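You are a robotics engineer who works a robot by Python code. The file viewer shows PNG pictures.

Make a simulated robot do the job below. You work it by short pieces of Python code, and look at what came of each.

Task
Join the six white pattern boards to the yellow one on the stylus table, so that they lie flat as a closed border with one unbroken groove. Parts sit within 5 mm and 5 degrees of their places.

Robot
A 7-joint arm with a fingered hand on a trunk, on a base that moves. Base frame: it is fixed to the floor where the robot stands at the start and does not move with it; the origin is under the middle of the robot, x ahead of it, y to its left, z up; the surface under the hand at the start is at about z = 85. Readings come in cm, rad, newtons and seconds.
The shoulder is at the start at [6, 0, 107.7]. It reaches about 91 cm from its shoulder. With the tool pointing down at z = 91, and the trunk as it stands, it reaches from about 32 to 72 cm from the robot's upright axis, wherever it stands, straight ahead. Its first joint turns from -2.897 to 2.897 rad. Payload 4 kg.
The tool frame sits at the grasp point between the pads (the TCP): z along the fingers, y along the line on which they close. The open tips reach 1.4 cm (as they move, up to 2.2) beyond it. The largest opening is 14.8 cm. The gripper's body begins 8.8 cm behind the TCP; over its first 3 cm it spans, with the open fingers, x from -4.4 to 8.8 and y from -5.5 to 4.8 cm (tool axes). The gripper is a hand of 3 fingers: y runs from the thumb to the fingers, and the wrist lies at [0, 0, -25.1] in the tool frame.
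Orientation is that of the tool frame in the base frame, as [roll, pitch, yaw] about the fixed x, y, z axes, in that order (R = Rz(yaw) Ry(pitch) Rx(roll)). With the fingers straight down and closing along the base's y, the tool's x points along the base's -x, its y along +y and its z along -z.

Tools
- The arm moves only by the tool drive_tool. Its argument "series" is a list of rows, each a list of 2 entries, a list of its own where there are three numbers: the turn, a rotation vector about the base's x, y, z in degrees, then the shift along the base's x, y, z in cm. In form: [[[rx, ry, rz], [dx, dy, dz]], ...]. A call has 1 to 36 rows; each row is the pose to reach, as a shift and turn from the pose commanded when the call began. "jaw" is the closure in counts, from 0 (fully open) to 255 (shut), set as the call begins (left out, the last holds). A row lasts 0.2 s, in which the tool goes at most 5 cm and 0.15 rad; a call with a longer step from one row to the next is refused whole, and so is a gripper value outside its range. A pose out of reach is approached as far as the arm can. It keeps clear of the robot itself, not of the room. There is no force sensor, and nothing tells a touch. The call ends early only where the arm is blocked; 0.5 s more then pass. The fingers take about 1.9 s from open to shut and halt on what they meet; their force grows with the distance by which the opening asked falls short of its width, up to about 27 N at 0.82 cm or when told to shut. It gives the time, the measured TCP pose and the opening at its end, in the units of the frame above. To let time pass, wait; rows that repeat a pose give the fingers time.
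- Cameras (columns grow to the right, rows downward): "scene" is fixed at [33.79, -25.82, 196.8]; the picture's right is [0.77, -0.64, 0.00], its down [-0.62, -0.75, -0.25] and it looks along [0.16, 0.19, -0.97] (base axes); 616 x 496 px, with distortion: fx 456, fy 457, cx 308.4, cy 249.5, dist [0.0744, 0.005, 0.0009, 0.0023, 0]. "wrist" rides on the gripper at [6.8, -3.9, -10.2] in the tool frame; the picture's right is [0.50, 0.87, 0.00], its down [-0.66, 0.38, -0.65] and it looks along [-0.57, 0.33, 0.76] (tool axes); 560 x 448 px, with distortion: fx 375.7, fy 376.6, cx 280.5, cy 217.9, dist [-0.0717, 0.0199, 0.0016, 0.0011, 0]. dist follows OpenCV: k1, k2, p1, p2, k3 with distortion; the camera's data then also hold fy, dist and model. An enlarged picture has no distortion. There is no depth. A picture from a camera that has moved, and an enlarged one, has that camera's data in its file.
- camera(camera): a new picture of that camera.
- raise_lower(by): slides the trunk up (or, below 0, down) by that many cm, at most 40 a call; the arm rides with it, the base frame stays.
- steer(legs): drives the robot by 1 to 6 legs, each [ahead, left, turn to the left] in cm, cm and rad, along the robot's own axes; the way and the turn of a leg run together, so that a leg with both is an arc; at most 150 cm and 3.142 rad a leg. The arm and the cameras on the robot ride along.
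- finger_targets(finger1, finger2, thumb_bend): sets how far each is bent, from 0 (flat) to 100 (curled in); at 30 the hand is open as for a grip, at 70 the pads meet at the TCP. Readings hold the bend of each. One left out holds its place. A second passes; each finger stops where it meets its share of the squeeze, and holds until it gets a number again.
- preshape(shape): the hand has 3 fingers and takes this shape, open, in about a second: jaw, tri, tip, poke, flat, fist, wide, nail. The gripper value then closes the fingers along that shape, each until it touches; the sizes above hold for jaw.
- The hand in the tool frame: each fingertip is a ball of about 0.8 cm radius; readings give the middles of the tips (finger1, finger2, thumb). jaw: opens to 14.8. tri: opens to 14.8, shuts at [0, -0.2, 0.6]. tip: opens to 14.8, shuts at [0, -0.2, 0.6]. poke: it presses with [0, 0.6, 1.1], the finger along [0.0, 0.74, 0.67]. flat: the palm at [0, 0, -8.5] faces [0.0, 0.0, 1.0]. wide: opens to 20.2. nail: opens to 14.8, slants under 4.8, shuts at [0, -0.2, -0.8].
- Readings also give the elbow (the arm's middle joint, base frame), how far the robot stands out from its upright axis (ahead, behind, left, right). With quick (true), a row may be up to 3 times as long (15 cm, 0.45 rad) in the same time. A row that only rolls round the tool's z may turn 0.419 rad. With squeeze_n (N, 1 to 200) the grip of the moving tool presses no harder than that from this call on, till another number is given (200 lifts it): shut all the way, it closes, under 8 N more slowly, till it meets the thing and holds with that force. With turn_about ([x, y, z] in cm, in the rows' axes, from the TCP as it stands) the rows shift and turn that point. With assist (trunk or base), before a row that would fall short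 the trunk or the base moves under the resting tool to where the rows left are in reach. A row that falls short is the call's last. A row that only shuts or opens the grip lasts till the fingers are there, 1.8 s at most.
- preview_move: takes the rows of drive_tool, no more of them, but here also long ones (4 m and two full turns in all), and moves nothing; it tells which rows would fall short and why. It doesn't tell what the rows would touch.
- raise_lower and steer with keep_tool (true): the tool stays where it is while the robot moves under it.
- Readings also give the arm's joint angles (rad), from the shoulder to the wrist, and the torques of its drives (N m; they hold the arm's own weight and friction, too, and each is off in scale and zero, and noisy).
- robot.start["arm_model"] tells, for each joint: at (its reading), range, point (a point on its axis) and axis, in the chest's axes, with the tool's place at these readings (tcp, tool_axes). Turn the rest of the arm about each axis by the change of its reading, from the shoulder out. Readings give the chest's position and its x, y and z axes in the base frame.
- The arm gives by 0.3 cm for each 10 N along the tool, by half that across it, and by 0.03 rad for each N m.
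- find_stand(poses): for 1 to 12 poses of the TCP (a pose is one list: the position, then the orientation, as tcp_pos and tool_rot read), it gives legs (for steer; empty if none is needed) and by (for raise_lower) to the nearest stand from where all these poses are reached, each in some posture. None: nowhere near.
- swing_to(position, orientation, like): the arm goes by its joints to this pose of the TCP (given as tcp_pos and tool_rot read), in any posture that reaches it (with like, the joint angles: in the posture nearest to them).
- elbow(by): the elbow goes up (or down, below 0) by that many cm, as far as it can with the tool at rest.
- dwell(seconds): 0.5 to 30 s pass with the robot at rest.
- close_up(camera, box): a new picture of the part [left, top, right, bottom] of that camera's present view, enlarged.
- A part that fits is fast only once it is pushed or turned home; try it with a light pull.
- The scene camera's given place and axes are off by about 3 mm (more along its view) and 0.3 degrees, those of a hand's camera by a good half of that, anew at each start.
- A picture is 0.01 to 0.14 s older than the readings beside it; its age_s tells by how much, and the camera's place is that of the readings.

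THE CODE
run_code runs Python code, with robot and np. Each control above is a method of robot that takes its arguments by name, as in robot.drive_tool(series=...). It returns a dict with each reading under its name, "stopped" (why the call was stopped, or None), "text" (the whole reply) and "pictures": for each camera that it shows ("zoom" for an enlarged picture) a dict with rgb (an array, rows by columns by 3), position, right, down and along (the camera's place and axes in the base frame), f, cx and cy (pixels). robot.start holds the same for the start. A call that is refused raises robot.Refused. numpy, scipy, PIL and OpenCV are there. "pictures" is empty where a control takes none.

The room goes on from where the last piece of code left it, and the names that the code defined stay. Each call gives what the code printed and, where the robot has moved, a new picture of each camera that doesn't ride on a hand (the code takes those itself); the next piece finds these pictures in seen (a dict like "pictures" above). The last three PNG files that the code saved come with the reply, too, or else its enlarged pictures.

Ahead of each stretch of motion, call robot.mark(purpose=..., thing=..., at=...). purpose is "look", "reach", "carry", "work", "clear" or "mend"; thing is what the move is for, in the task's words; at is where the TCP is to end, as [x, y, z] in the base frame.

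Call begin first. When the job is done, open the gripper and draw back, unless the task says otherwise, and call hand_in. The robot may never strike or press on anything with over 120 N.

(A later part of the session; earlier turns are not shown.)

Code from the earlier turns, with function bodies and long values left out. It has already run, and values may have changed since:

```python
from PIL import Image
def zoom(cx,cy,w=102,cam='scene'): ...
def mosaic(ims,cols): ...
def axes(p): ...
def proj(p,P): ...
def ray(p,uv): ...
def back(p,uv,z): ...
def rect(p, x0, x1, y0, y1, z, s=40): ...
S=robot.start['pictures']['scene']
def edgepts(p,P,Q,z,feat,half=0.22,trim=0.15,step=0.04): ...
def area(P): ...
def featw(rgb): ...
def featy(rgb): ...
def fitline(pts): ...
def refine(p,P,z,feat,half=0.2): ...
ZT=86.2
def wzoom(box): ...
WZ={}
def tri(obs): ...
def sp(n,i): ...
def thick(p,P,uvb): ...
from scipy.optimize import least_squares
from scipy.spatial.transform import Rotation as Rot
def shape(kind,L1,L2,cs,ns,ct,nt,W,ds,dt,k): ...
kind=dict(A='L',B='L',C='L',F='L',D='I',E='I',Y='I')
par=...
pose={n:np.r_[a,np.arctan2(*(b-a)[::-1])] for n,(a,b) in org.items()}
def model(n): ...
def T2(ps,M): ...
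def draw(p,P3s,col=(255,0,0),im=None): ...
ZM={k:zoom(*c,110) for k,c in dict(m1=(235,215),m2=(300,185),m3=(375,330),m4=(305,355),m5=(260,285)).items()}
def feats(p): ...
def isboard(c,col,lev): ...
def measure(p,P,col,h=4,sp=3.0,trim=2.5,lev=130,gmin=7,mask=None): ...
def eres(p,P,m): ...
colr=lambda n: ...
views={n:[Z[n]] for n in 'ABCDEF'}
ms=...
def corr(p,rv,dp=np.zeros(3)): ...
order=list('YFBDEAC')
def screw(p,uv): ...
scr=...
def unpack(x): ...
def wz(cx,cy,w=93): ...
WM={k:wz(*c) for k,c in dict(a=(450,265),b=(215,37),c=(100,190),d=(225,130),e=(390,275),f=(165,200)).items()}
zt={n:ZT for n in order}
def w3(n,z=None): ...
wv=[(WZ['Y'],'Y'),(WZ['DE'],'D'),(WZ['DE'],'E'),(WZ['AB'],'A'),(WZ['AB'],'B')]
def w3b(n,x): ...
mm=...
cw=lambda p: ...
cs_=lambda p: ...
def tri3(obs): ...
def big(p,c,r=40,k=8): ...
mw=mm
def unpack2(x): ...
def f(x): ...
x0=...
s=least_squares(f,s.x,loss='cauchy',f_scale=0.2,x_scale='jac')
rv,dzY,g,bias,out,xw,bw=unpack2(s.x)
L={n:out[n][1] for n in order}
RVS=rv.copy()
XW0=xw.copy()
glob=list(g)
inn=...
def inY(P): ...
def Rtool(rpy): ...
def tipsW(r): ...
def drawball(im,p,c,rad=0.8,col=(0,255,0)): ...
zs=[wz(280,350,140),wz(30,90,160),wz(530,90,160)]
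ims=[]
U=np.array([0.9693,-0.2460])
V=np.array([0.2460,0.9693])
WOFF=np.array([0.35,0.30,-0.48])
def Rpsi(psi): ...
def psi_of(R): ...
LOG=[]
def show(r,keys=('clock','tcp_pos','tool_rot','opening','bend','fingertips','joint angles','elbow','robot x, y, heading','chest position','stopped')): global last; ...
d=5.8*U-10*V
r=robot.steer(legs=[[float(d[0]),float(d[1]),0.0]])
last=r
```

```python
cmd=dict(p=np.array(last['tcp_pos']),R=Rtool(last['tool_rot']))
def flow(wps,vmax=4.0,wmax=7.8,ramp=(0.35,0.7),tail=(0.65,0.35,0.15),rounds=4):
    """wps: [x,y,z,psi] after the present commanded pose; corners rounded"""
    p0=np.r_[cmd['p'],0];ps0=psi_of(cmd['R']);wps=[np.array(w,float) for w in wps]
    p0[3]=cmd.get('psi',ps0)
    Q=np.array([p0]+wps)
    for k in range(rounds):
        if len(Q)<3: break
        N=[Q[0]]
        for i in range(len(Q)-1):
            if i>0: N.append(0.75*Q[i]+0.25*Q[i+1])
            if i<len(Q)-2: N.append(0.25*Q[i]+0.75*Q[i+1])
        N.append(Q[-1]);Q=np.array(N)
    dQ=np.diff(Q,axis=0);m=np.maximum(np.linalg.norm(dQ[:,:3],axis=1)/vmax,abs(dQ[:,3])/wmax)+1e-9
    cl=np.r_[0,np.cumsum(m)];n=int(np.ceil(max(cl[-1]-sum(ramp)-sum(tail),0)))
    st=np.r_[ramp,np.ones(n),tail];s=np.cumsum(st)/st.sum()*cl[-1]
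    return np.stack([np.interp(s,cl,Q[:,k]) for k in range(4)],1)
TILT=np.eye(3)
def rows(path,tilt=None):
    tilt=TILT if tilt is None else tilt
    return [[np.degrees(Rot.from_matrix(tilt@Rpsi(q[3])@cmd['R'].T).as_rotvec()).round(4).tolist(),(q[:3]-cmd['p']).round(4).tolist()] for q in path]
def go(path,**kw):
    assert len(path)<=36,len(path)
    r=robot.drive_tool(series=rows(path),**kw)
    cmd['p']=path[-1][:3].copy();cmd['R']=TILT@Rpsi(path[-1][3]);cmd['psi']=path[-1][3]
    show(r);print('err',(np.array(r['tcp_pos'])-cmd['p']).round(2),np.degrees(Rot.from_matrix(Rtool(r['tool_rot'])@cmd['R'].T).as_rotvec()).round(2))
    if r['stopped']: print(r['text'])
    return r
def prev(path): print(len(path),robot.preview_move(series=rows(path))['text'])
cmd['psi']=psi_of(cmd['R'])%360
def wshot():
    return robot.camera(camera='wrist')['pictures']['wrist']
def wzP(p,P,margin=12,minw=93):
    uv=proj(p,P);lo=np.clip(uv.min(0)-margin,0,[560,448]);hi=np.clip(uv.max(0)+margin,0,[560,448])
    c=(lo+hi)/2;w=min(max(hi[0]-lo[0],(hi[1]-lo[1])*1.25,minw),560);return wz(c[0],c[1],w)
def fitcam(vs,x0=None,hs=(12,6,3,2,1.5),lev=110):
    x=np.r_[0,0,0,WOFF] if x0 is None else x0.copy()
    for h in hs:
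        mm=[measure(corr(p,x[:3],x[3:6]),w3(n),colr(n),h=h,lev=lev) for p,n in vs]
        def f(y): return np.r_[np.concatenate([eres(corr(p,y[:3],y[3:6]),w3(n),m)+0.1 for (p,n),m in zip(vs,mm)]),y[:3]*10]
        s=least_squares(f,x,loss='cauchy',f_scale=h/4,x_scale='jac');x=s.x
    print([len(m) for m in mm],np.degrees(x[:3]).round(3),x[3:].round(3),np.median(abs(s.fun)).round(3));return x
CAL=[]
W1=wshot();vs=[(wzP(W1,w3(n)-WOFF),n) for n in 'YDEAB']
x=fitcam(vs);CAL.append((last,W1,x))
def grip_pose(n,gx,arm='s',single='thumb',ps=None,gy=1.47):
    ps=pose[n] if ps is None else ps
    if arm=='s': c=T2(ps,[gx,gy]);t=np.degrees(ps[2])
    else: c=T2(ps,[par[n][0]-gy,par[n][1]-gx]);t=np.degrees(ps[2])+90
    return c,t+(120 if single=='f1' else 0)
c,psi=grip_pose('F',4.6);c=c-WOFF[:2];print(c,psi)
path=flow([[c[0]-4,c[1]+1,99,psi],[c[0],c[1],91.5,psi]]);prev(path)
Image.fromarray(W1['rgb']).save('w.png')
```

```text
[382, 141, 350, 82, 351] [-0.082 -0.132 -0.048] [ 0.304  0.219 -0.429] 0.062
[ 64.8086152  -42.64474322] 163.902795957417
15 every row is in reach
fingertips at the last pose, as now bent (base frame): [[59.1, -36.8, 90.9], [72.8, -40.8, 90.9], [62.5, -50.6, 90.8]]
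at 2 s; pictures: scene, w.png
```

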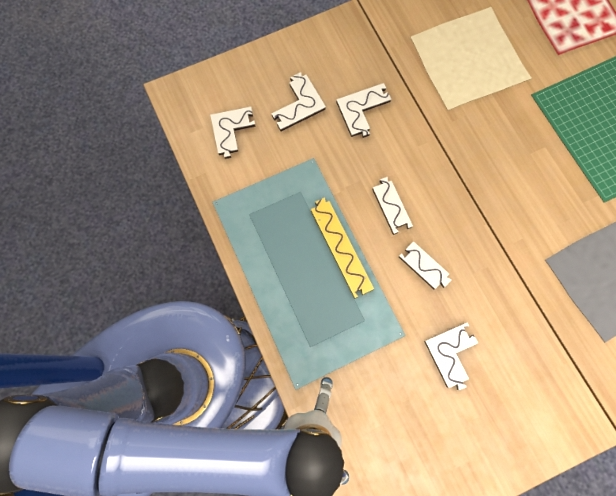

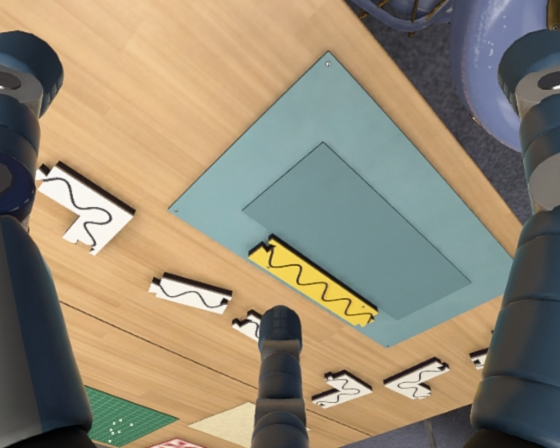

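```python
path=flow([[c[0]-3,c[1]+0.7,98,psi],[c[0],c[1],91.0,psi]])
r=go(path,jaw=80)
W2=wshot();Image.fromarray(draw(corr(W2,np.zeros(3),WOFF),[w3('F')])).resize((1120,896)).save('w.png')
```

```text
clock: 5.1; tcp_pos: [64.91, -42.64, 90.91]; tool_rot: [3.136, -0.001, 2.863]; opening: 9.93; bend: [43.0, 43.0, 44.0]; fingertips: [[5.04, 2.9, 0.6], [-5.09, 2.86, 0.63], [0.0, -5.84, 0.6]]; joint angles: [0.403, 1.121, -0.346, 0.693, 0.323, 1.367, -1.916]; elbow: [37.58, -24.69, 119.23]; robot x, y, heading: [2.84, -10.84, 0.002]; chest position: [3.12, -11.22, 107.61]; stopped: None
err [ 0.1   0.   -0.09] [ 0.32 -0.03  0.13]
at 5 s; pictures: scene, w.png
```

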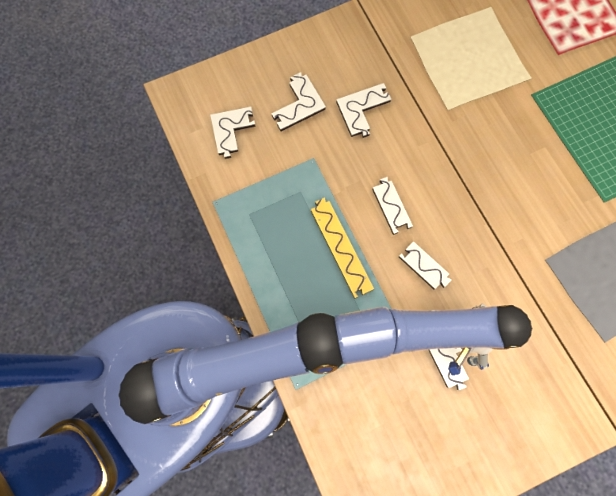

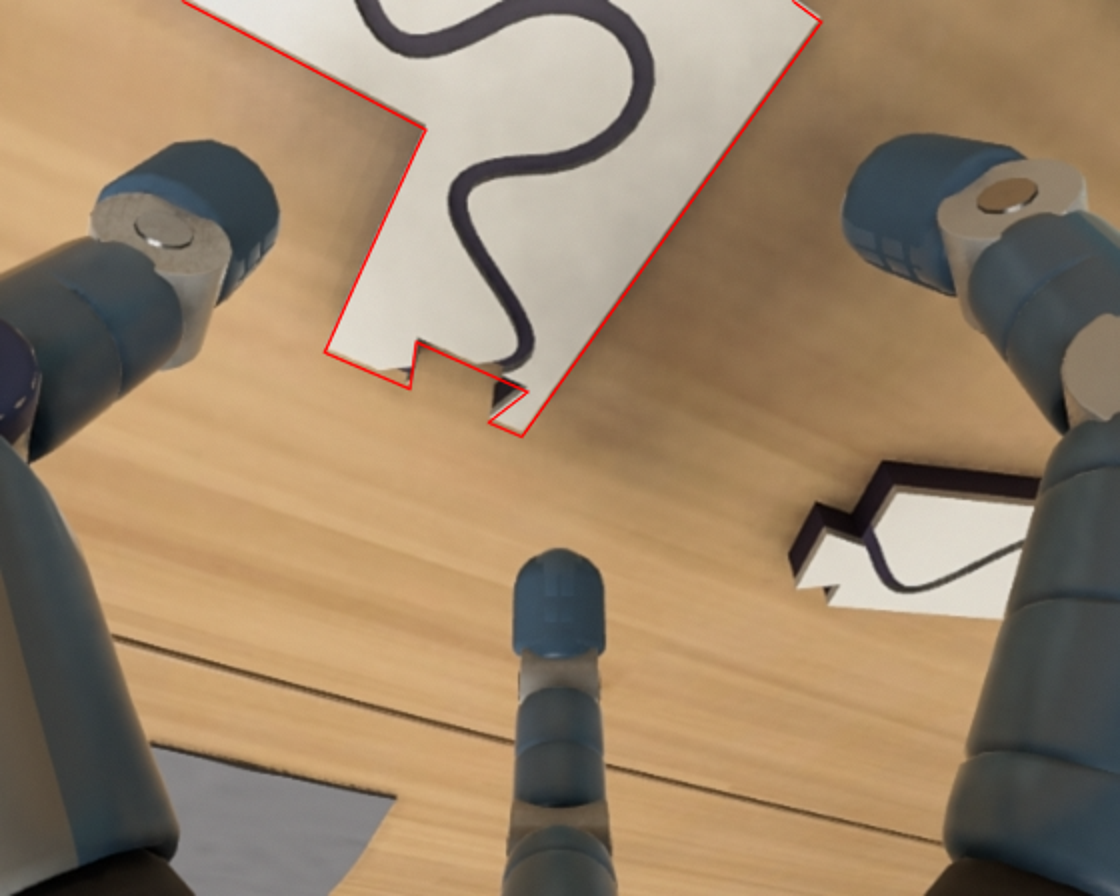

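```python
vs=[(W2,'F'),(W2,'E'),(wz(230,150,180),'F'),(wz(330,60,180),'F'),(wz(190,50,200),'F'),(wz(460,270,140),'E')]
x=fitcam(vs);CAL.append((last,W2,x))
for rr,p,x in CAL:
    Rt=Rtool(rr['tool_rot']);print('cam in tool',(Rt.T@(p['position']-rr['tcp_pos'])).round(3),(axes(p)@Rt).round(4).tolist(),'rot corr tool',np.degrees(Rt.T@x[:3]).round(3))
zs=[wz(280,300,93),wz(100,110,130),wz(465,105,130)]
ims=[]
for p in zs:
    im=np.clip(p['rgb']*1.5,0,255).astype(np.uint8)
    for cc in tipsW(last): drawball(im,p,cc)
    ims.append(im)
zE=vs[-1][0];ims.append(draw(corr(zE,x[:3],x[3:]),[w3('E'),w3('E',ZT-1.3),w3('E',ZT-1.4)]));ims.append(wz(425,260,93)['rgb'])
Image.fromarray(mosaic(ims,3)).save('m1.png')
TIP2=zs
```

```text
[207, 80, 340, 180, 215, 339] [-0.076 -0.138 -0.116] [ 0.362  0.329 -0.369] 0.124
cam in tool [  6.796  -3.885 -10.204] [[0.4999, 0.8661, -0.0017], [-0.6551, 0.3768, -0.6549], [-0.5665, 0.3286, 0.7557]] rot corr tool [ 0.082 -0.132  0.048]
cam in tool [  6.826  -3.931 -10.205] [[0.4988, 0.8667, 0.0012], [-0.6554, 0.378, -0.6539], [-0.5672, 0.3254, 0.7566]] rot corr tool [ 0.035 -0.154  0.115]
at 5 s; pictures: m1.png
```

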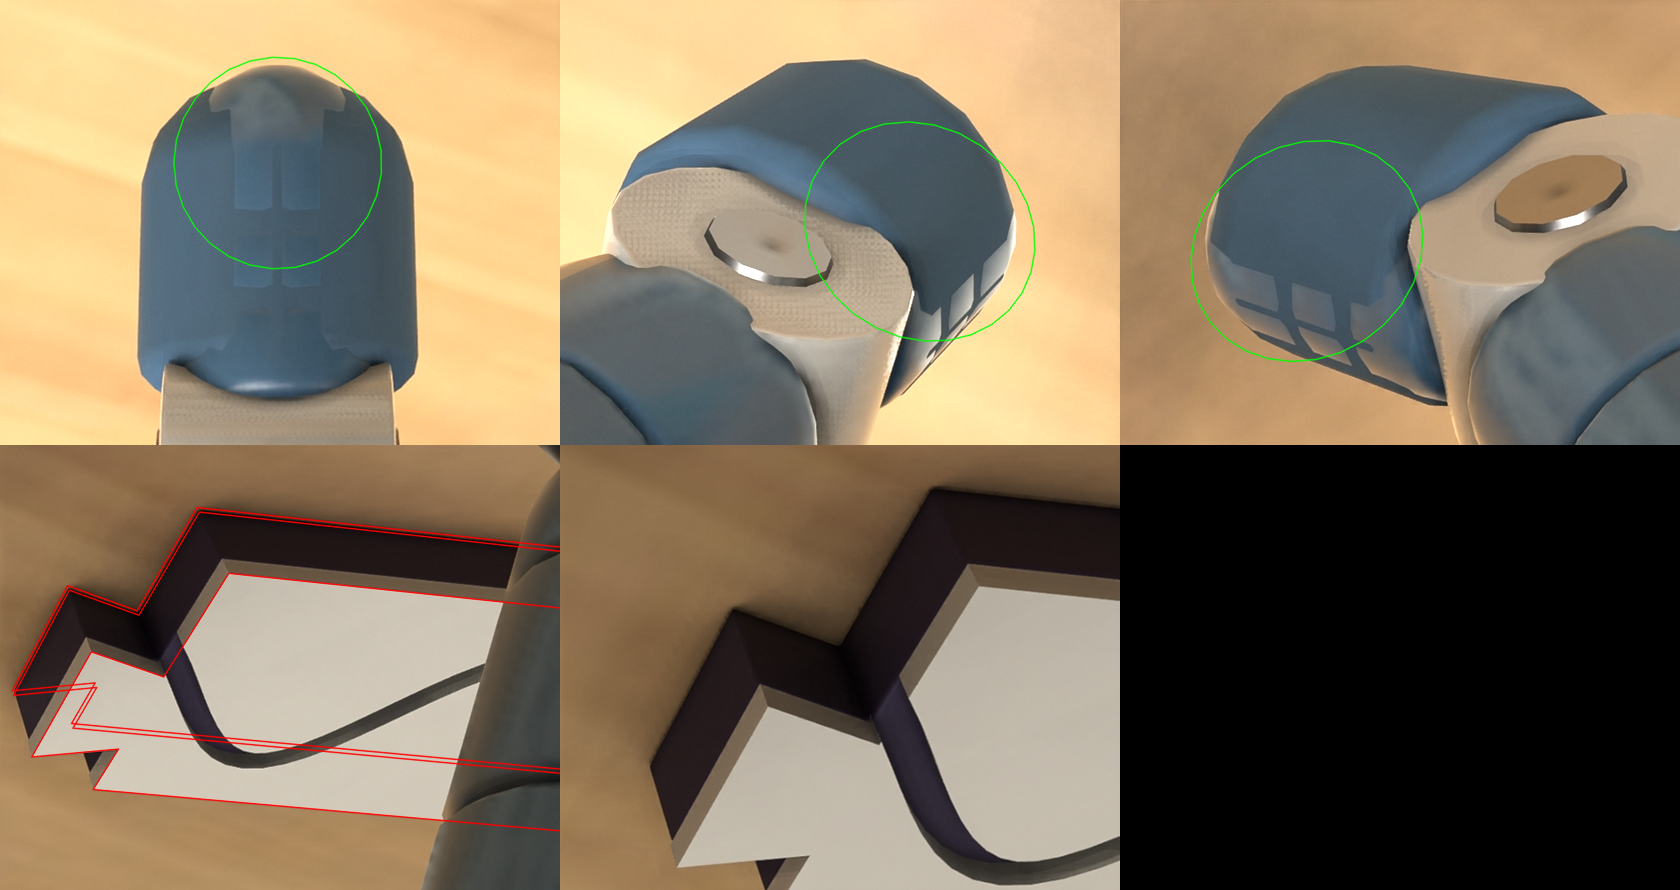

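```python
robot.mark(purpose='reach',thing='white corner pattern board',at=[64.75,-42.66,86.85])
path=flow([[c[0]-0.07,c[1]-0.02,86.88,psi]],vmax=1.6,ramp=(0.6,),tail=(0.6,0.25))
r=go(path)
r=go(path[-1:],jaw=135)
print(r['joint torques'])
W3=wshot();Image.fromarray(draw(corr(W3,CAL[-1][2][:3],CAL[-1][2][3:]),[w3('F')])).resize((1120,896)).save('w.png')
```

```text
clock: 6.5; tcp_pos: [64.73, -42.75, 86.77]; tool_rot: [3.136, -0.001, 2.863]; opening: 9.93; bend: [43.0, 43.0, 44.0]; fingertips: [[5.04, 2.9, 0.6], [-5.09, 2.86, 0.63], [0.0, -5.84, 0.6]]; joint angles: [0.403, 1.157, -0.332, 0.747, 0.323, 1.274, -1.927]; elbow: [38.36, -24.84, 118.12]; robot x, y, heading: [2.84, -10.84, 0.002]; chest position: [3.12, -11.22, 107.61]; stopped: None
err [-0.01 -0.09 -0.11] [ 0.32 -0.03  0.13]
clock: 8.0; tcp_pos: [64.77, -42.78, 86.87]; tool_rot: [3.136, 0.001, 2.863]; opening: 6.38; bend: [55.0, 56.0, 51.0]; fingertips: [[2.96, 2.08, 0.48], [-2.88, 2.07, 0.47], [0.0, -4.32, 0.56]]; joint angles: [0.403, 1.155, -0.332, 0.747, 0.323, 1.276, -1.927]; elbow: [38.2, -24.7, 117.7]; robot x, y, heading: [2.84, -10.84, 0.002]; chest position: [3.11, -11.22, 107.61]; stopped: None
err [ 0.03 -0.12 -0.01] [ 0.29 -0.14  0.14]
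[0.4, -20.45, -1.29, -5.93, 0.08, 0.13, -0.02]
at 8 s; pictures: scene, w.png
```

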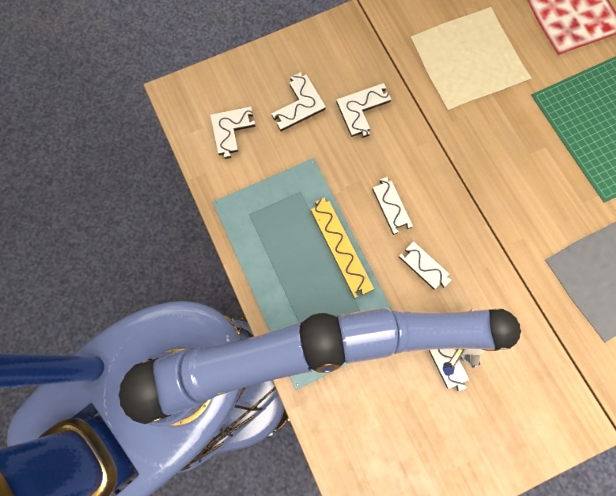

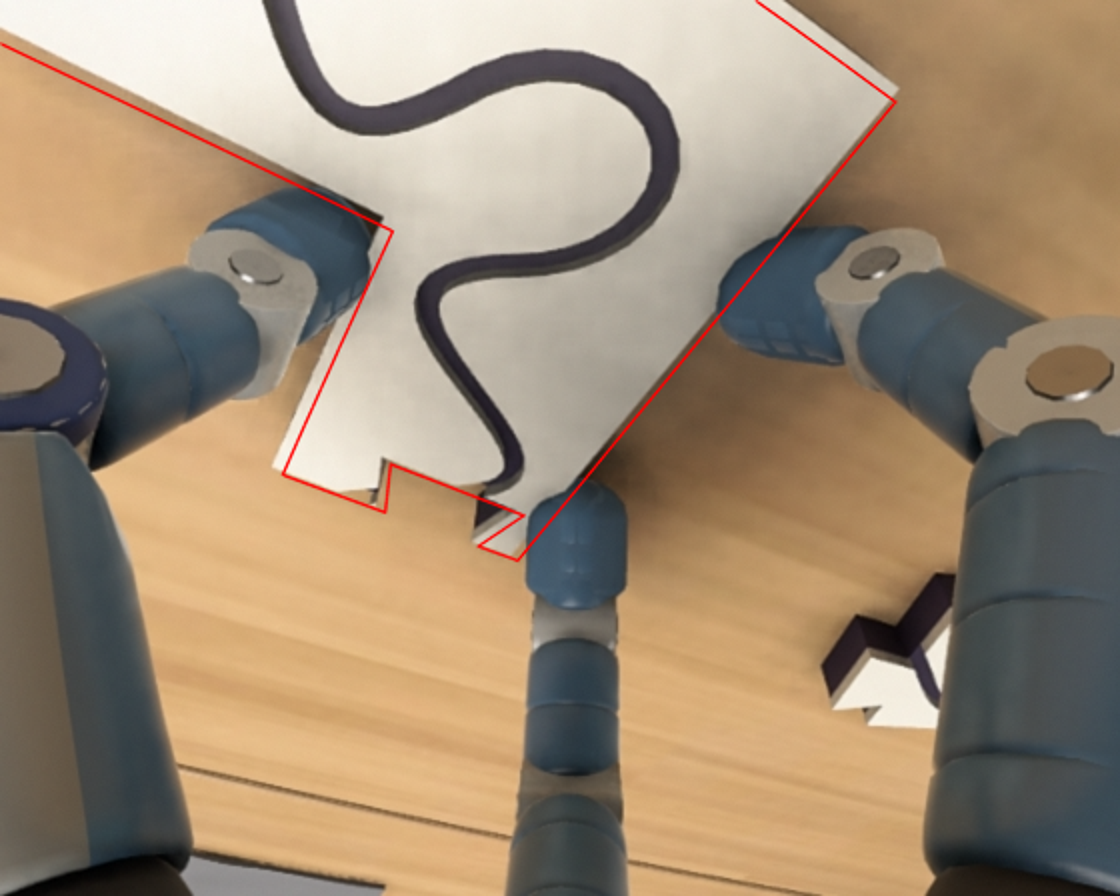

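```python
CP=np.array([6.8,-3.9,-10.2]);_r=np.array([0.5,0.866,0]);_a=np.array([-0.5667,0.3272,0.7562]);_a/=np.linalg.norm(_a);_r-=_a*(_a@_r);_r/=np.linalg.norm(_r)
CA=np.array([_r,np.cross(_a,_r),_a])@Rot.from_rotvec(np.radians([0.05,-0.14,0.08])).as_matrix().T
FL=np.diag([1.,-1,-1])   # hand frame H: tool x, -y, -z (z up)
def inH(p):
    q=dict(p);q['position']=FL@CP;q['right'],q['down'],q['along']=CA@FL;return q
def P3(n,x,dz=0):
    M=model(n);return Rot.from_rotvec([x[3],x[4],0]).apply(Rot.from_rotvec([0,0,x[5]]).apply(np.c_[M,np.full(len(M),dz)]))+x[:3]
def fitboard(n,ps,x0,hs=(10,5,2.5,1.5),lev=110,prior=None,quiet=False):
    x=np.array(x0,float);x00=x.copy()
    for h in hs:
        mm=[measure(p,P3(n,x),colr(n),h=h*(1 if 'dist' in p else 1.5),lev=lev) for p in ps]
        def f(y): return np.r_[np.concatenate([eres(p,P3(n,y),m)+0.1 for p,m in zip(ps,mm)]),(y-x00)*(np.array([.1,.1,.1,1,1,1]) if prior is None else prior)]
        s=least_squares(f,x,loss='cauchy',f_scale=h/4,x_scale='jac');x=s.x
    sd=np.sqrt(np.diag(np.linalg.pinv(s.jac.T@s.jac)))*0.3
    if not quiet: print(n,[len(m) for m in mm],'xyz',x[:3].round(3),'deg',np.degrees(x[3:]).round(2),'res',np.median(abs(s.fun)).round(2),'sd',sd[:3].round(3),np.degrees(sd[3:]).round(2))
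    return x
ps=[W3,wz(200,220,140),wz(400,70,140),wz(100,70,200)]
xh=fitboard('F',[inH(p) for p in ps],[-4.4,-1.7,-0.2,0,0,0]);print(P3('F',xh).round(2)[[0,1,2,7,8,9]])
zs=[wz(290,260,93),wz(160,130,110),wz(385,145,110)]
ims=[]
for p in zs:
    q=inH(p);im=np.clip(p['rgb']*1.2,0,255).astype(np.uint8)
    for cc in np.array(last['fingertips'])@FL: drawball(im,q,cc)
    ims.append(draw(q,[P3('F',xh)],im=im))
Image.fromarray(mosaic(ims,3)).save('m1.png')
```

```text
F [248, 304, 165, 215] xyz [-4.571 -1.363 -0.256] deg [ 0.32  0.01 -0.47] res 0.09 sd [0.    0.    0.001] [0.02 0.01 0.01]
[[-4.57 -1.36 -0.26]
 [ 6.54 -1.45 -0.26]
 [ 6.63  9.94 -0.19]
 [ 1.41  9.98 -0.19]
 [ 1.36  3.81 -0.23]
 [-4.53  3.86 -0.23]]
at 8 s; pictures: m1.png
```

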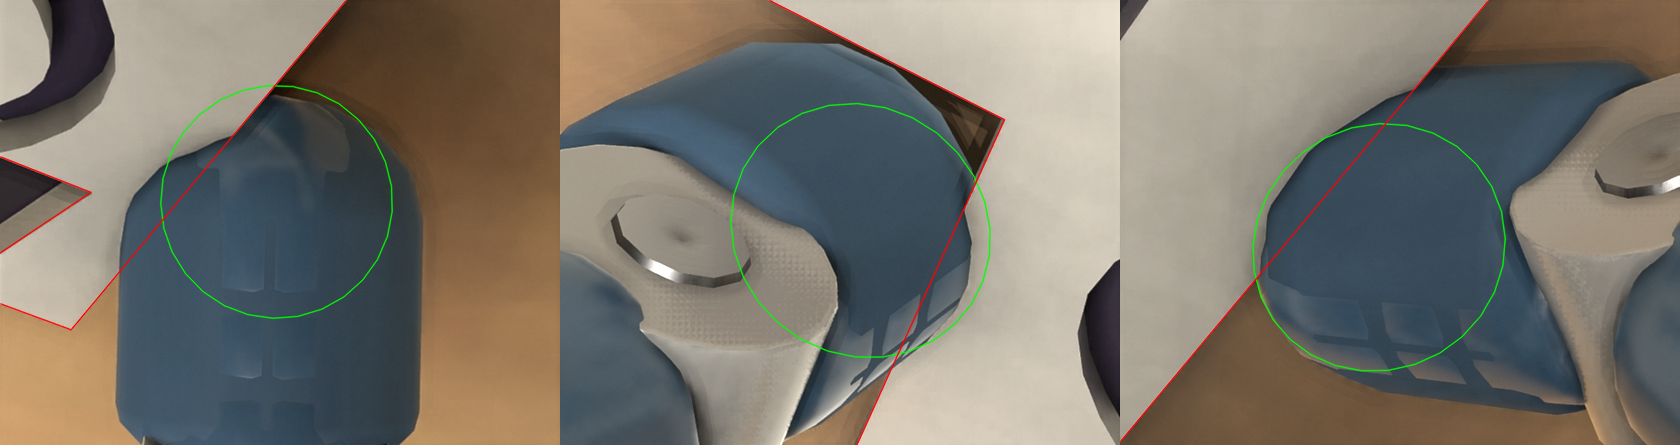

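```python
GAP=0.03
def nextpose(n,ps,gap=GAP):
    if kind[n]=='I': return np.r_[T2(ps,[par[n][0]+gap,0]),ps[2]]
    return np.r_[T2(ps,[par[n][0],par[n][1]+gap]),ps[2]+np.pi/2]
goal={'Y':pose['Y'].copy()}
for a,b in zip(order,order[1:]+['Y2']): goal[b]=nextpose(a,goal[a])
print({k:(v[:2].round(2).tolist(),round(np.degrees(v[2]),2)) for k,v in goal.items()})
def hand_for(ps,xh,ztop):
    th=ps[2]-xh[5];c,s=np.cos(th),np.sin(th)
    xy=ps[:2]-np.array([[c,-s],[s,c]])@xh[:2]
    return np.r_[np.r_[xy,ztop-xh[2]]-WOFF,np.degrees(th)]
WOFF=np.array([0.34,0.29,-0.41])
tg=hand_for(goal['F'],xh,88.5);print(tg)
robot.mark(purpose='carry',thing='white corner pattern board',at=[round(tg[0],2),round(tg[1],2),87.5])
p=cmd['p'];path=flow([[p[0],p[1],88.3,psi],[p[0]-0.5,p[1]+0.8,90.3,psi-1]],vmax=1.5,ramp=(0.3,0.6),tail=(0.7,))
r=go(path)
def held(n,x0,boxes=((200,220,140),(400,70,140),(100,70,200))):
    W=wshot();ps=[W]+[wz(*b) for b in boxes];return fitboard(n,[inH(p) for p in ps],x0),ps
xh,ps=held('F',xh)
Image.fromarray(draw(inH(ps[0]),[P3('F',xh)])).save('w.png')
```

```text
{'Y': ([58.09, -22.29], np.float64(75.76)), 'F': ([64.26, 1.99], np.float64(75.76)), 'B': ([55.91, 15.57], np.float64(165.76)), 'D': ([39.76, 8.17], np.float64(255.76)), 'E': ([36.48, -4.75], np.float64(255.76)), 'A': ([33.61, -16.09], np.float64(255.76)), 'C': ([41.96, -29.67], np.float64(345.76)), 'Y2': ([58.11, -22.27], np.float64(435.76))}
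[63.68048645  6.46600955 89.16559001 76.23088456]
clock: 9.3; tcp_pos: [64.32, -41.88, 90.31]; tool_rot: [-3.142, 0.0, 2.848]; opening: 6.96; bend: [51.0, 51.0, 51.0]; fingertips: [[3.7, 2.13, 0.6], [-3.68, 2.1, 0.51], [0.0, -4.32, 0.56]]; joint angles: [0.363, 1.08, -0.393, 0.806, 0.36, 1.306, -1.927]; elbow: [37.89, -23.67, 120.73]; robot x, y, heading: [2.84, -10.84, 0.002]; chest position: [3.08, -11.18, 107.49]; stopped: None
err [ 0.08 -0.02  0.01] [ 0.02 -0.01  0.28]
F [4, 0, 0, 1] xyz [-2.003 -1.337 -0.556] deg [-0.38  0.26 -0.81] res 0.01 sd [0.409 0.043 3.023] [17.21 17.19  0.26]
at 9 s; pictures: scene, w.png
```

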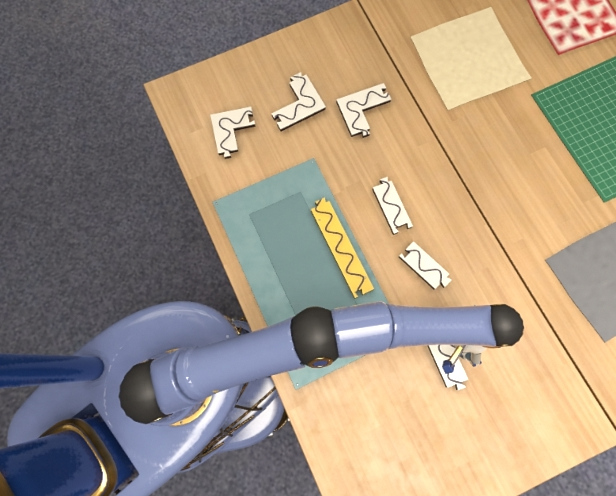

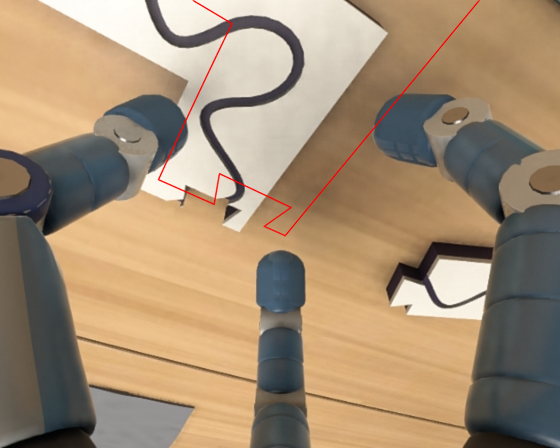

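```python
for l in LOG: print(l['clock'],l['tcp_pos'],l['joint torques'],l['bend'],l['opening'])
W4=ps[0]
zE=wz(440,280,130)
x=fitcam([(W4,'E'),(zE,'E')],x0=CAL[-1][2])
xc=CAL[-1][2]
xF=fitboard('F',[corr(p,xc[:3],xc[3:]) for p in [W4,wz(210,170,150),wz(330,70,150)]],np.r_[pose['F'][:2],ZT,0,0,pose['F'][2]],hs=(16,8,4,2,1.5))
print(pose['F'][:2],np.degrees(pose['F'][2]))
zs=[wz(280,280,93),wz(145,130,110),wz(410,130,110)]
ims=[]
for p in zs:
    q=inH(p);im=np.clip(p['rgb']*1.2,0,255).astype(np.uint8)
    for cc in np.array(last['fingertips'])@FL: drawball(im,q,cc)
    ims.append(im)
zz=zoom(470,345,100);im=zz['rgb'].copy()
for cc in tipsW(last)+WOFF: drawball(im,cs_(zz),cc)
ims.append(im)
Image.fromarray(mosaic(ims,2)).save('m1.png')
```

```text
5.1 [64.91, -42.64, 90.91] [0.53, -20.54, -1.45, -6.5, 0.0, 0.07, 0.03] [43.0, 43.0, 44.0] 9.93
6.5 [64.73, -42.75, 86.77] [0.14, -21.14, -1.72, -5.99, -0.04, -0.01, 0.0] [43.0, 43.0, 44.0] 9.93
8.0 [64.77, -42.78, 86.87] [0.4, -20.45, -1.29, -5.93, 0.08, 0.13, -0.02] [55.0, 56.0, 51.0] 6.38
9.3 [64.32, -41.88, 90.31] [0.7, -20.07, -1.93, -6.4, -0.07, 0.13, 0.06] [51.0, 51.0, 51.0] 6.96
[72, 325] [-0.236 -0.292 -0.162] [ 0.364  0.321 -0.573] 0.054
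F [203, 238, 191] xyz [ 70.15  -42.498  86.355] deg [ 1.0000e-01 -3.0000e-02  1.6136e+02] res 0.07 sd [0.001 0.001 0.002] [0.03 0.02 0.01]
[ 69.98584517 -42.20780971] 163.902795957417
at 9 s; pictures: m1.png
```

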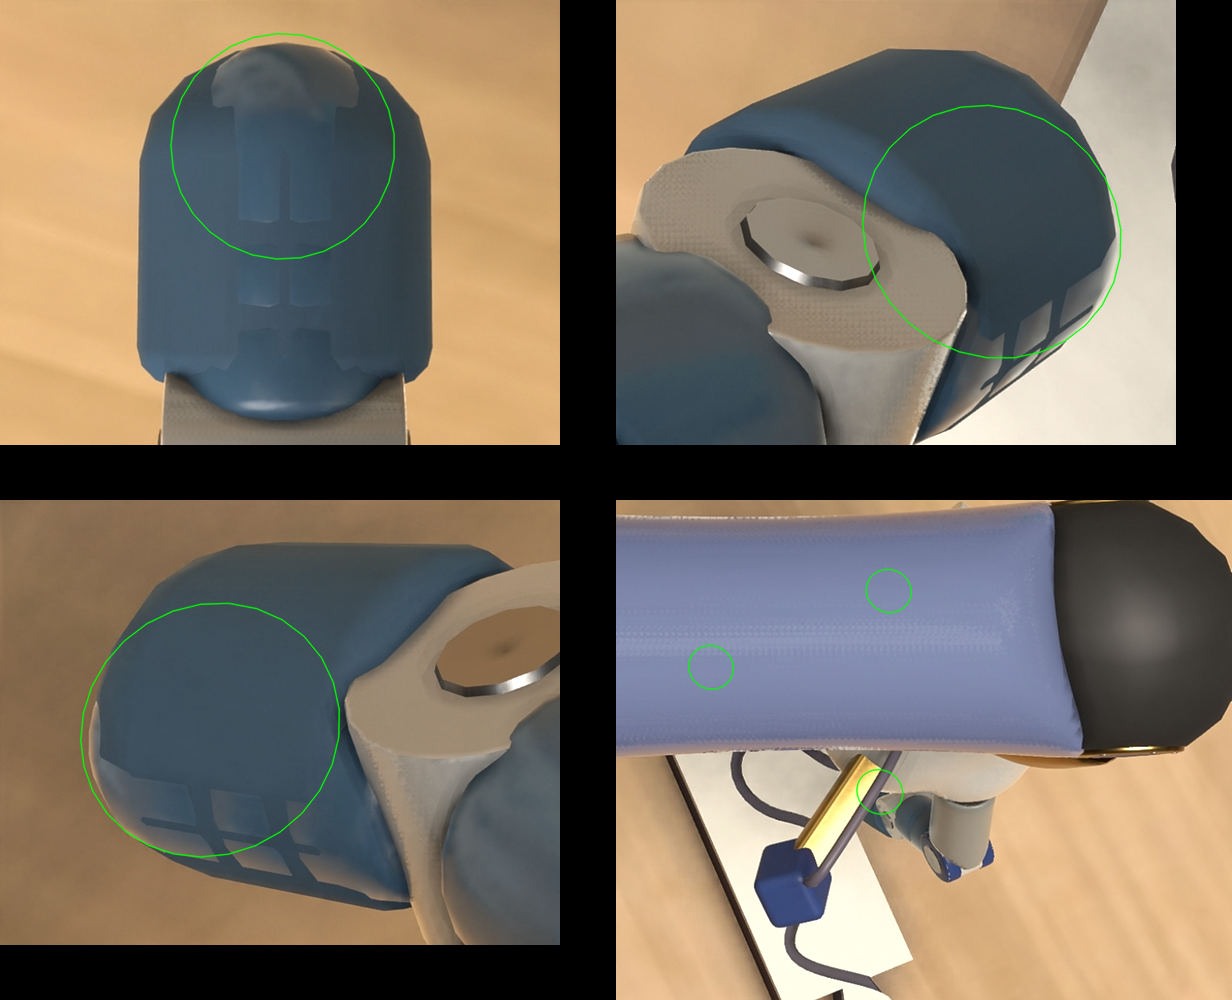

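```python
FLAT=np.array([.1,.1,1e3,1e4,1e4,1])
def sz(P,w=None,margin=6):
    uv=proj(S,P);lo=uv.min(0)-margin;hi=uv.max(0)+margin;c=(lo+hi)/2
    w=max(102,hi[0]-lo[0],(hi[1]-lo[1])*616/496) if w is None else w
    return cs_(zoom(c[0],c[1],w))
def scene_fit(n,ps0,z,hs=(6,3,1.5,1),show_=None):
    x0=np.r_[ps0[:2],z,0,0,ps0[2]];p=sz(P3(n,x0));x=fitboard(n,[p],x0,hs=hs,prior=FLAT,lev=130)
    return x,p
xs,p=scene_fit('F',xF[[0,1,5]],ZT);pose['F']=xs[[0,1,5]]
def corner_grip(n,ps=None,d=3.12):
    ps=pose[n] if ps is None else ps
    return T2(ps,[par[n][0]-d,d]),np.degrees(ps[2])-75
c,psi=corner_grip('F');c=c-WOFF[:2];print(c,psi)
path=flow([[c[0],c[1],90.6,psi],[c[0],c[1],86.72,psi]],vmax=2,wmax=8.2,rounds=3);print(path.round(2));prev(path)
Image.fromarray(draw(p,[P3('F',xs)])).save('m1.png')
```

```text
F [200] xyz [ 70.177 -42.573  86.2  ] deg [  0.     0.   161.42] res 0.04 sd [0.002 0.004 0.   ] [0.   0.   0.02]
[ 61.27245934 -43.27477902] 86.4170693070208
[[ 64.14 -41.91  90.31 160.24]
 [ 63.93 -42.01  90.33 154.91]
 [ 63.63 -42.15  90.36 147.3 ]
 [ 63.34 -42.29  90.39 139.7 ]
 [ 63.04 -42.43  90.42 132.09]
 [ 62.75 -42.57  90.43 124.48]
 [ 62.45 -42.71  90.43 116.87]
 [ 62.16 -42.85  90.38 109.26]
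 [ 61.86 -42.99  90.26 101.65]
 [ 61.57 -43.13  89.99  94.04]
 [ 61.3  -43.26  88.85  87.17]
 [ 61.27 -43.27  87.65  86.42]
 [ 61.27 -43.27  87.    86.42]
 [ 61.27 -43.27  86.72  86.42]]
14 every row is in reach
fingertips at the last pose, as now bent (base frame): [[63.6, -39.8, 86.1], [63.1, -47.2, 86.2], [57.0, -43.1, 86.1]]
at 9 s; pictures: scene, m1.png
```

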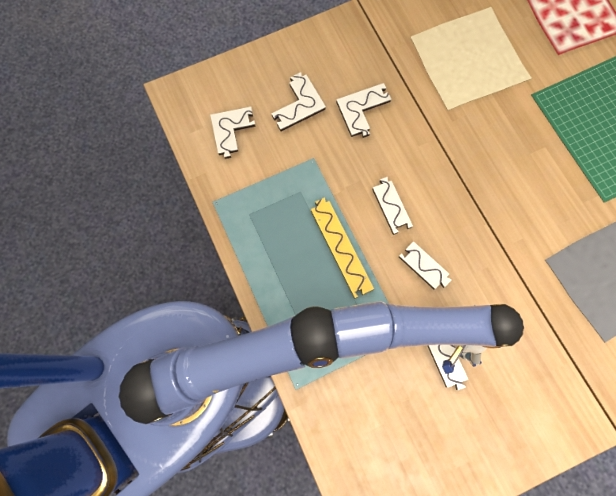

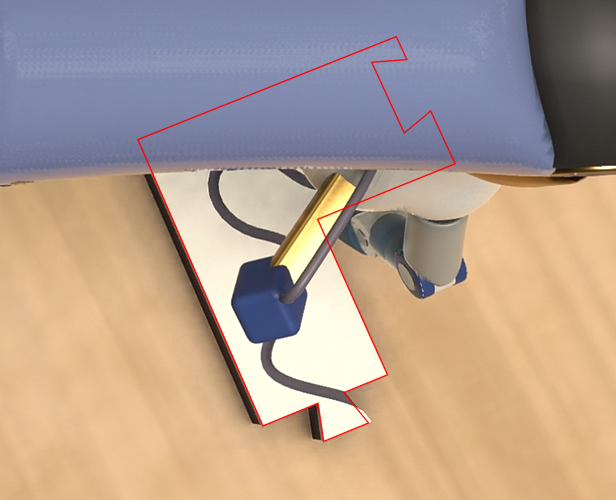

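```python
robot.mark(purpose='mend',thing='white corner pattern board',at=[round(c[0],2),round(c[1],2),86.72])
r=go(path,jaw=100);print(r['joint torques'])
def xcorner(n,z=-0.15,d=3.12):
    th=np.radians(75);cc,ss=np.cos(th),np.sin(th)
    return np.r_[-np.array([[cc,-ss],[ss,cc]])@[par[n][0]-d,d],z,0,0,th]
BOX=((140,270,150),(420,270,150),(280,110,260))
xh,ps=held('F',xcorner('F'),BOX);print(xcorner('F'))
Image.fromarray(draw(inH(ps[0]),[P3('F',xh)])).resize((1120,896)).save('w.png')
```

```text
clock: 12.3; tcp_pos: [61.41, -43.35, 86.65]; tool_rot: [3.139, 0.001, 1.51]; opening: 8.9; bend: [46.0, 46.0, 46.0]; fingertips: [[4.68, 2.6, 0.59], [-4.7, 2.6, 0.43], [-0.02, -5.32, 0.54]]; joint angles: [0.286, 1.086, -0.6, 1.0, 0.567, 1.199, -0.759]; elbow: [38.36, -22.02, 120.59]; robot x, y, heading: [2.84, -10.84, 0.002]; chest position: [3.07, -11.18, 107.44]; stopped: None
err [ 0.14 -0.08 -0.07] [-0.07 -0.14  0.1 ]
[0.32, -19.76, -3.18, -5.57, 0.01, 0.03, 0.0]
F [337, 307, 289, 203] xyz [ 1.211 -8.422 -0.045] deg [ 1.600e-01 -1.000e-02  7.484e+01] res 0.17 sd [0.001 0.    0.001] [0.01 0.01 0.  ]
[ 0.9464597  -8.52251861 -0.15        0.          0.          1.30899694]
at 12 s; pictures: scene, w.png
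```

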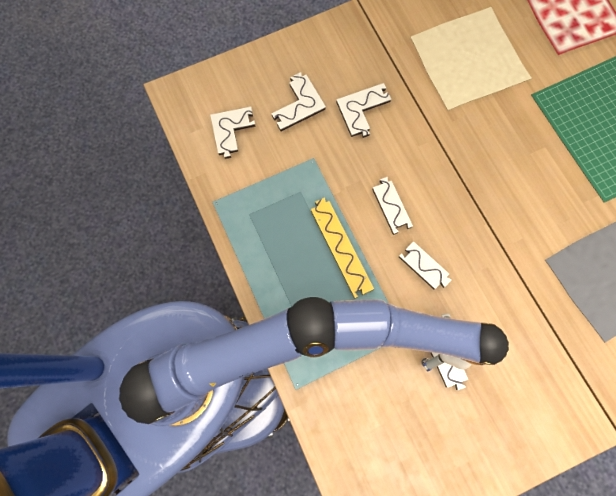

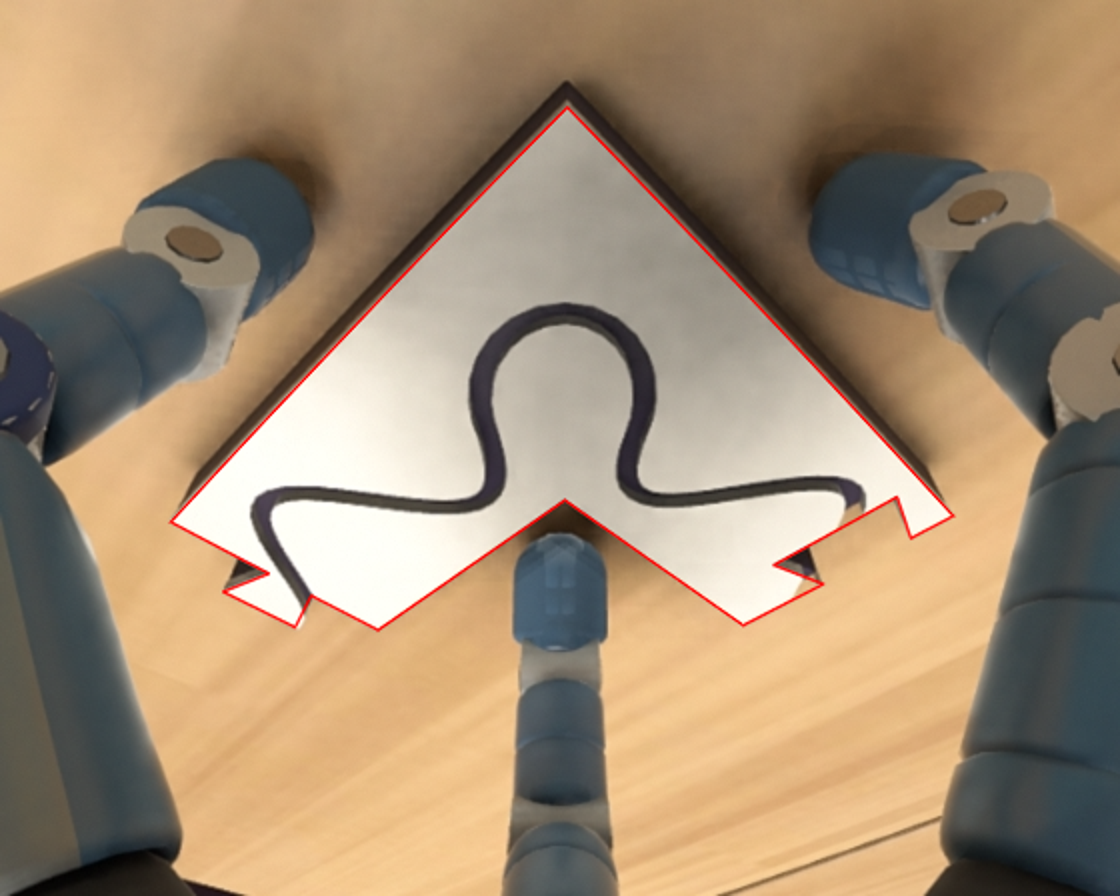

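```python
def H2W(v,psi): 
    cc,ss=np.cos(np.radians(psi)),np.sin(np.radians(psi));return np.array([[cc,-ss],[ss,cc]])@np.asarray(v)[:2]
d=H2W(xh[:2]-xcorner('F')[:2],psi)*0.8
q=np.r_[cmd['p'][:2]+d,cmd['p'][2]+0.06,psi]
r=go(np.array([q,q]),jaw=255,squeeze_n=20);print(r['joint torques'])
xh,ps=held('F',xcorner('F',-0.1),BOX)
Image.fromarray(draw(inH(ps[0]),[P3('F',xh)])).resize((1120,896)).save('w.png')
```

```text
clock: 13.2; tcp_pos: [61.21, -43.15, 86.68]; tool_rot: [3.137, 0.003, 1.51]; opening: 7.12; bend: [51.0, 51.0, 51.0]; fingertips: [[3.8, 2.24, 0.58], [-3.81, 2.2, 0.44], [-0.01, -4.24, 0.58]]; joint angles: [0.278, 1.079, -0.6, 1.016, 0.567, 1.19, -0.761]; elbow: [38.47, -21.56, 120.89]; robot x, y, heading: [2.84, -10.84, 0.002]; chest position: [3.06, -11.17, 107.44]; stopped: None
err [ 0.   -0.09 -0.1 ] [-0.19 -0.25  0.1 ]
[0.42, -19.17, -3.28, -5.76, 0.01, 0.16, 0.01]
F [343, 315, 289, 187] xyz [ 0.946 -8.502 -0.06 ] deg [ 2.000e-01 -4.000e-02  7.482e+01] res 0.15 sd [0.001 0.001 0.001] [0.01 0.01 0.  ]
at 13 s; pictures: scene, w.png
```

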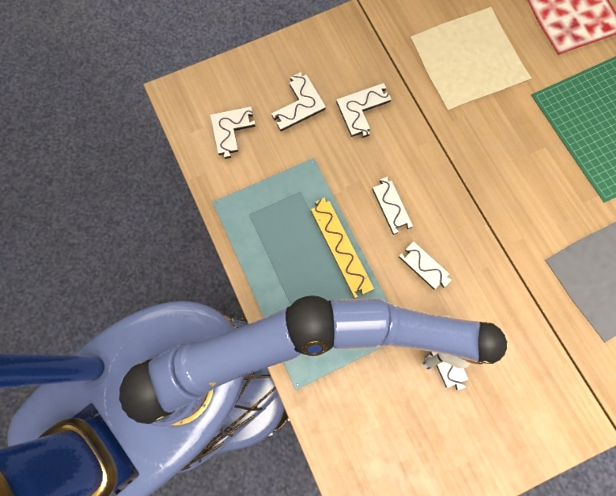

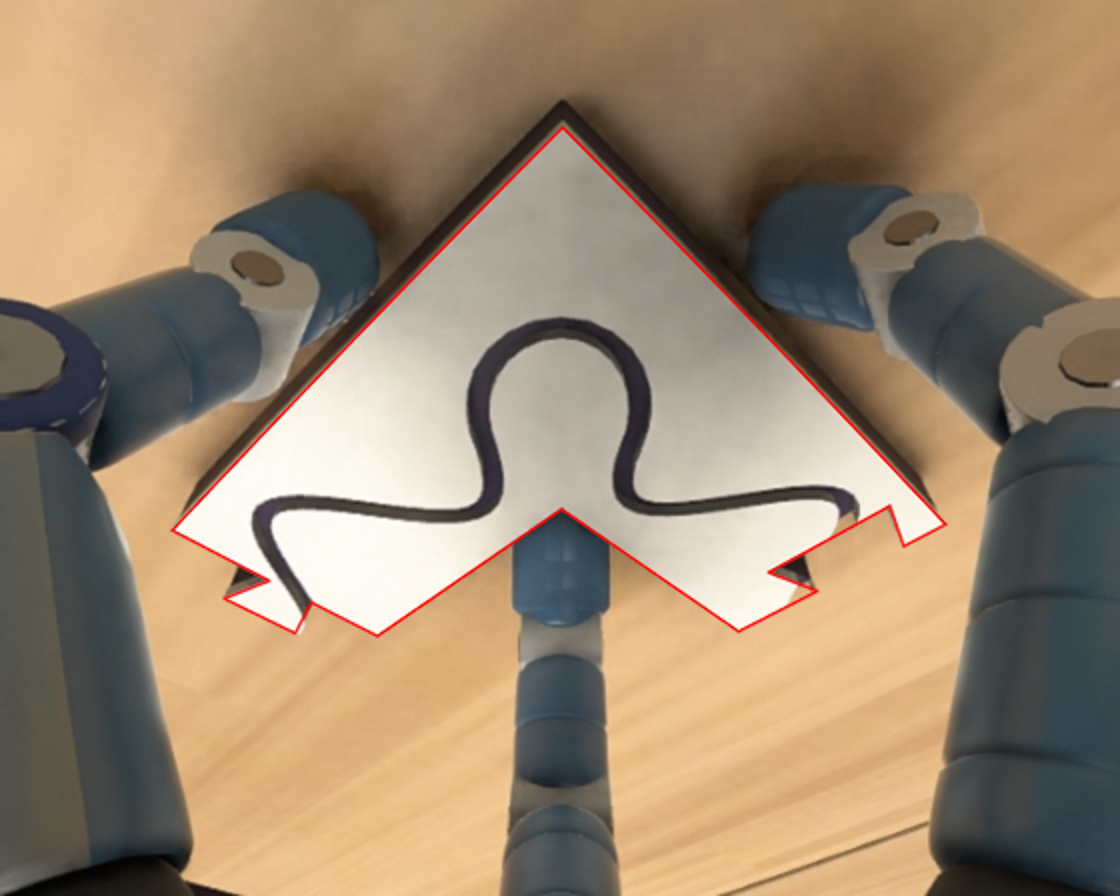

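```python
r=robot.dwell(seconds=0.8);show(r);print(r['joint torques'])
xh,ps=held('F',xh,BOX)
Image.fromarray(draw(inH(ps[0]),[P3('F',xh)])).resize((1120,896)).save('w.png')
```

```text
clock: 14.2; tcp_pos: [61.2, -43.16, 86.63]; tool_rot: [3.139, 0.001, 1.51]; opening: 5.97; bend: [55.0, 54.0, 54.0]; fingertips: [[3.15, 1.79, 0.46], [-3.26, 1.89, 0.49], [-0.02, -3.6, 0.51]]; joint angles: [0.279, 1.079, -0.6, 1.016, 0.567, 1.19, -0.761]; elbow: [38.47, -21.56, 120.89]; robot x, y, heading: [2.84, -10.84, 0.002]; chest position: [3.07, -11.18, 107.44]; stopped: None
[0.5, -19.84, -3.4, -6.16, 0.0, 0.14, 0.01]
F [303, 316, 298, 125] xyz [ 0.939 -8.531  0.062] deg [-7.000e-02 -2.000e-02  7.489e+01] res 0.16 sd [0.001 0.001 0.001] [0.01 0.01 0.  ]
at 14 s; pictures: scene, w.png
```

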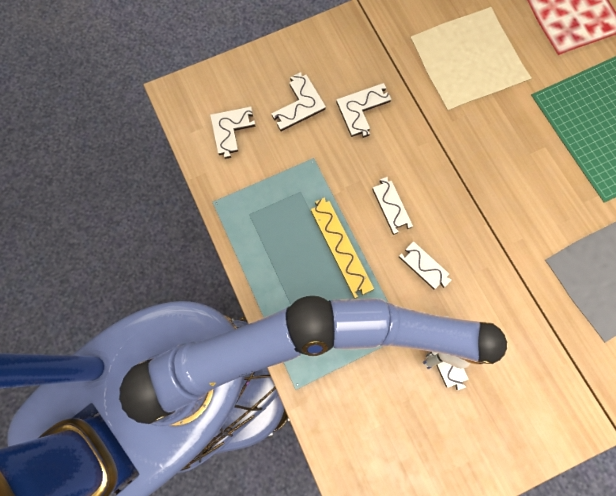

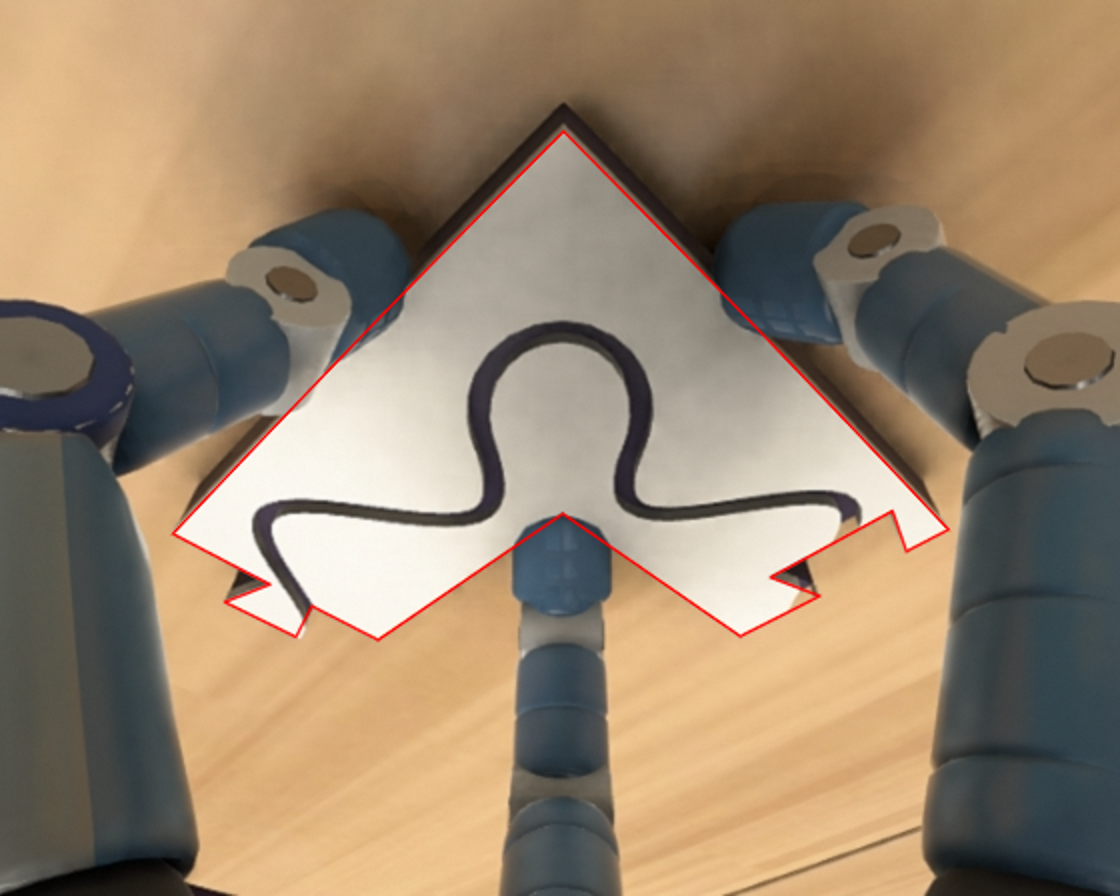

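```python
tg=hand_for(goal['F'],xh,88.5);print(tg)
robot.mark(purpose='carry',thing='white corner pattern board',at=[round(tg[0],2),round(tg[1],2),87.3])
p=cmd['p'];path=flow([[p[0],p[1],88.0,psi],[p[0],p[1]+0.5,89.5,psi-1]],vmax=1.5,ramp=(0.3,0.6),tail=(0.7,))
r=go(path)
xh,ps=held('F',xh,BOX)
Image.fromarray(draw(inH(ps[0]),[P3('F',xh)])).save('w.png')
tg=hand_for(goal['F'],xh,88.5);print(tg)
p=cmd['p'];path=flow([[p[0],p[1]+3,92.5,psi-6],[tg[0],tg[1]-3,92.5,tg[3]+3],tg],vmax=4,wmax=7.5);prev(path)
```

```text
[62.84733955 10.2178715  88.84797094  0.87191613]
clock: 15.5; tcp_pos: [61.26, -42.59, 89.31]; tool_rot: [3.139, 0.0, 1.489]; opening: 2.79; bend: [73.0, 73.0, 64.0]; fingertips: [[0.73, 0.31, -0.25], [-0.7, 0.33, -0.42], [-0.06, -1.16, -0.12]]; joint angles: [0.265, 1.033, -0.611, 1.019, 0.552, 1.23, -0.728]; elbow: [38.22, -21.17, 122.34]; robot x, y, heading: [2.84, -10.84, 0.002]; chest position: [3.07, -11.17, 107.44]; stopped: None
err [ 0.05 -0.03 -0.19] [-0.01 -0.15 -0.1 ]
F [2, 0, 0, 9] xyz [ 3.405 -9.811 -0.729] deg [-5.8   0.81 73.13] res 0.19 sd [1.781 0.596 3.101] [18.53 16.86  3.26]
[60.06478469 11.34640293 89.63863552  2.63082596]
17 every row is in reach
fingertips at the last pose, as now bent (base frame): [[60.7, 11.1, 88.9], [59.4, 10.9, 88.9], [59.9, 14.3, 89.0]]
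at 18 s; pictures: scene, w.png
```

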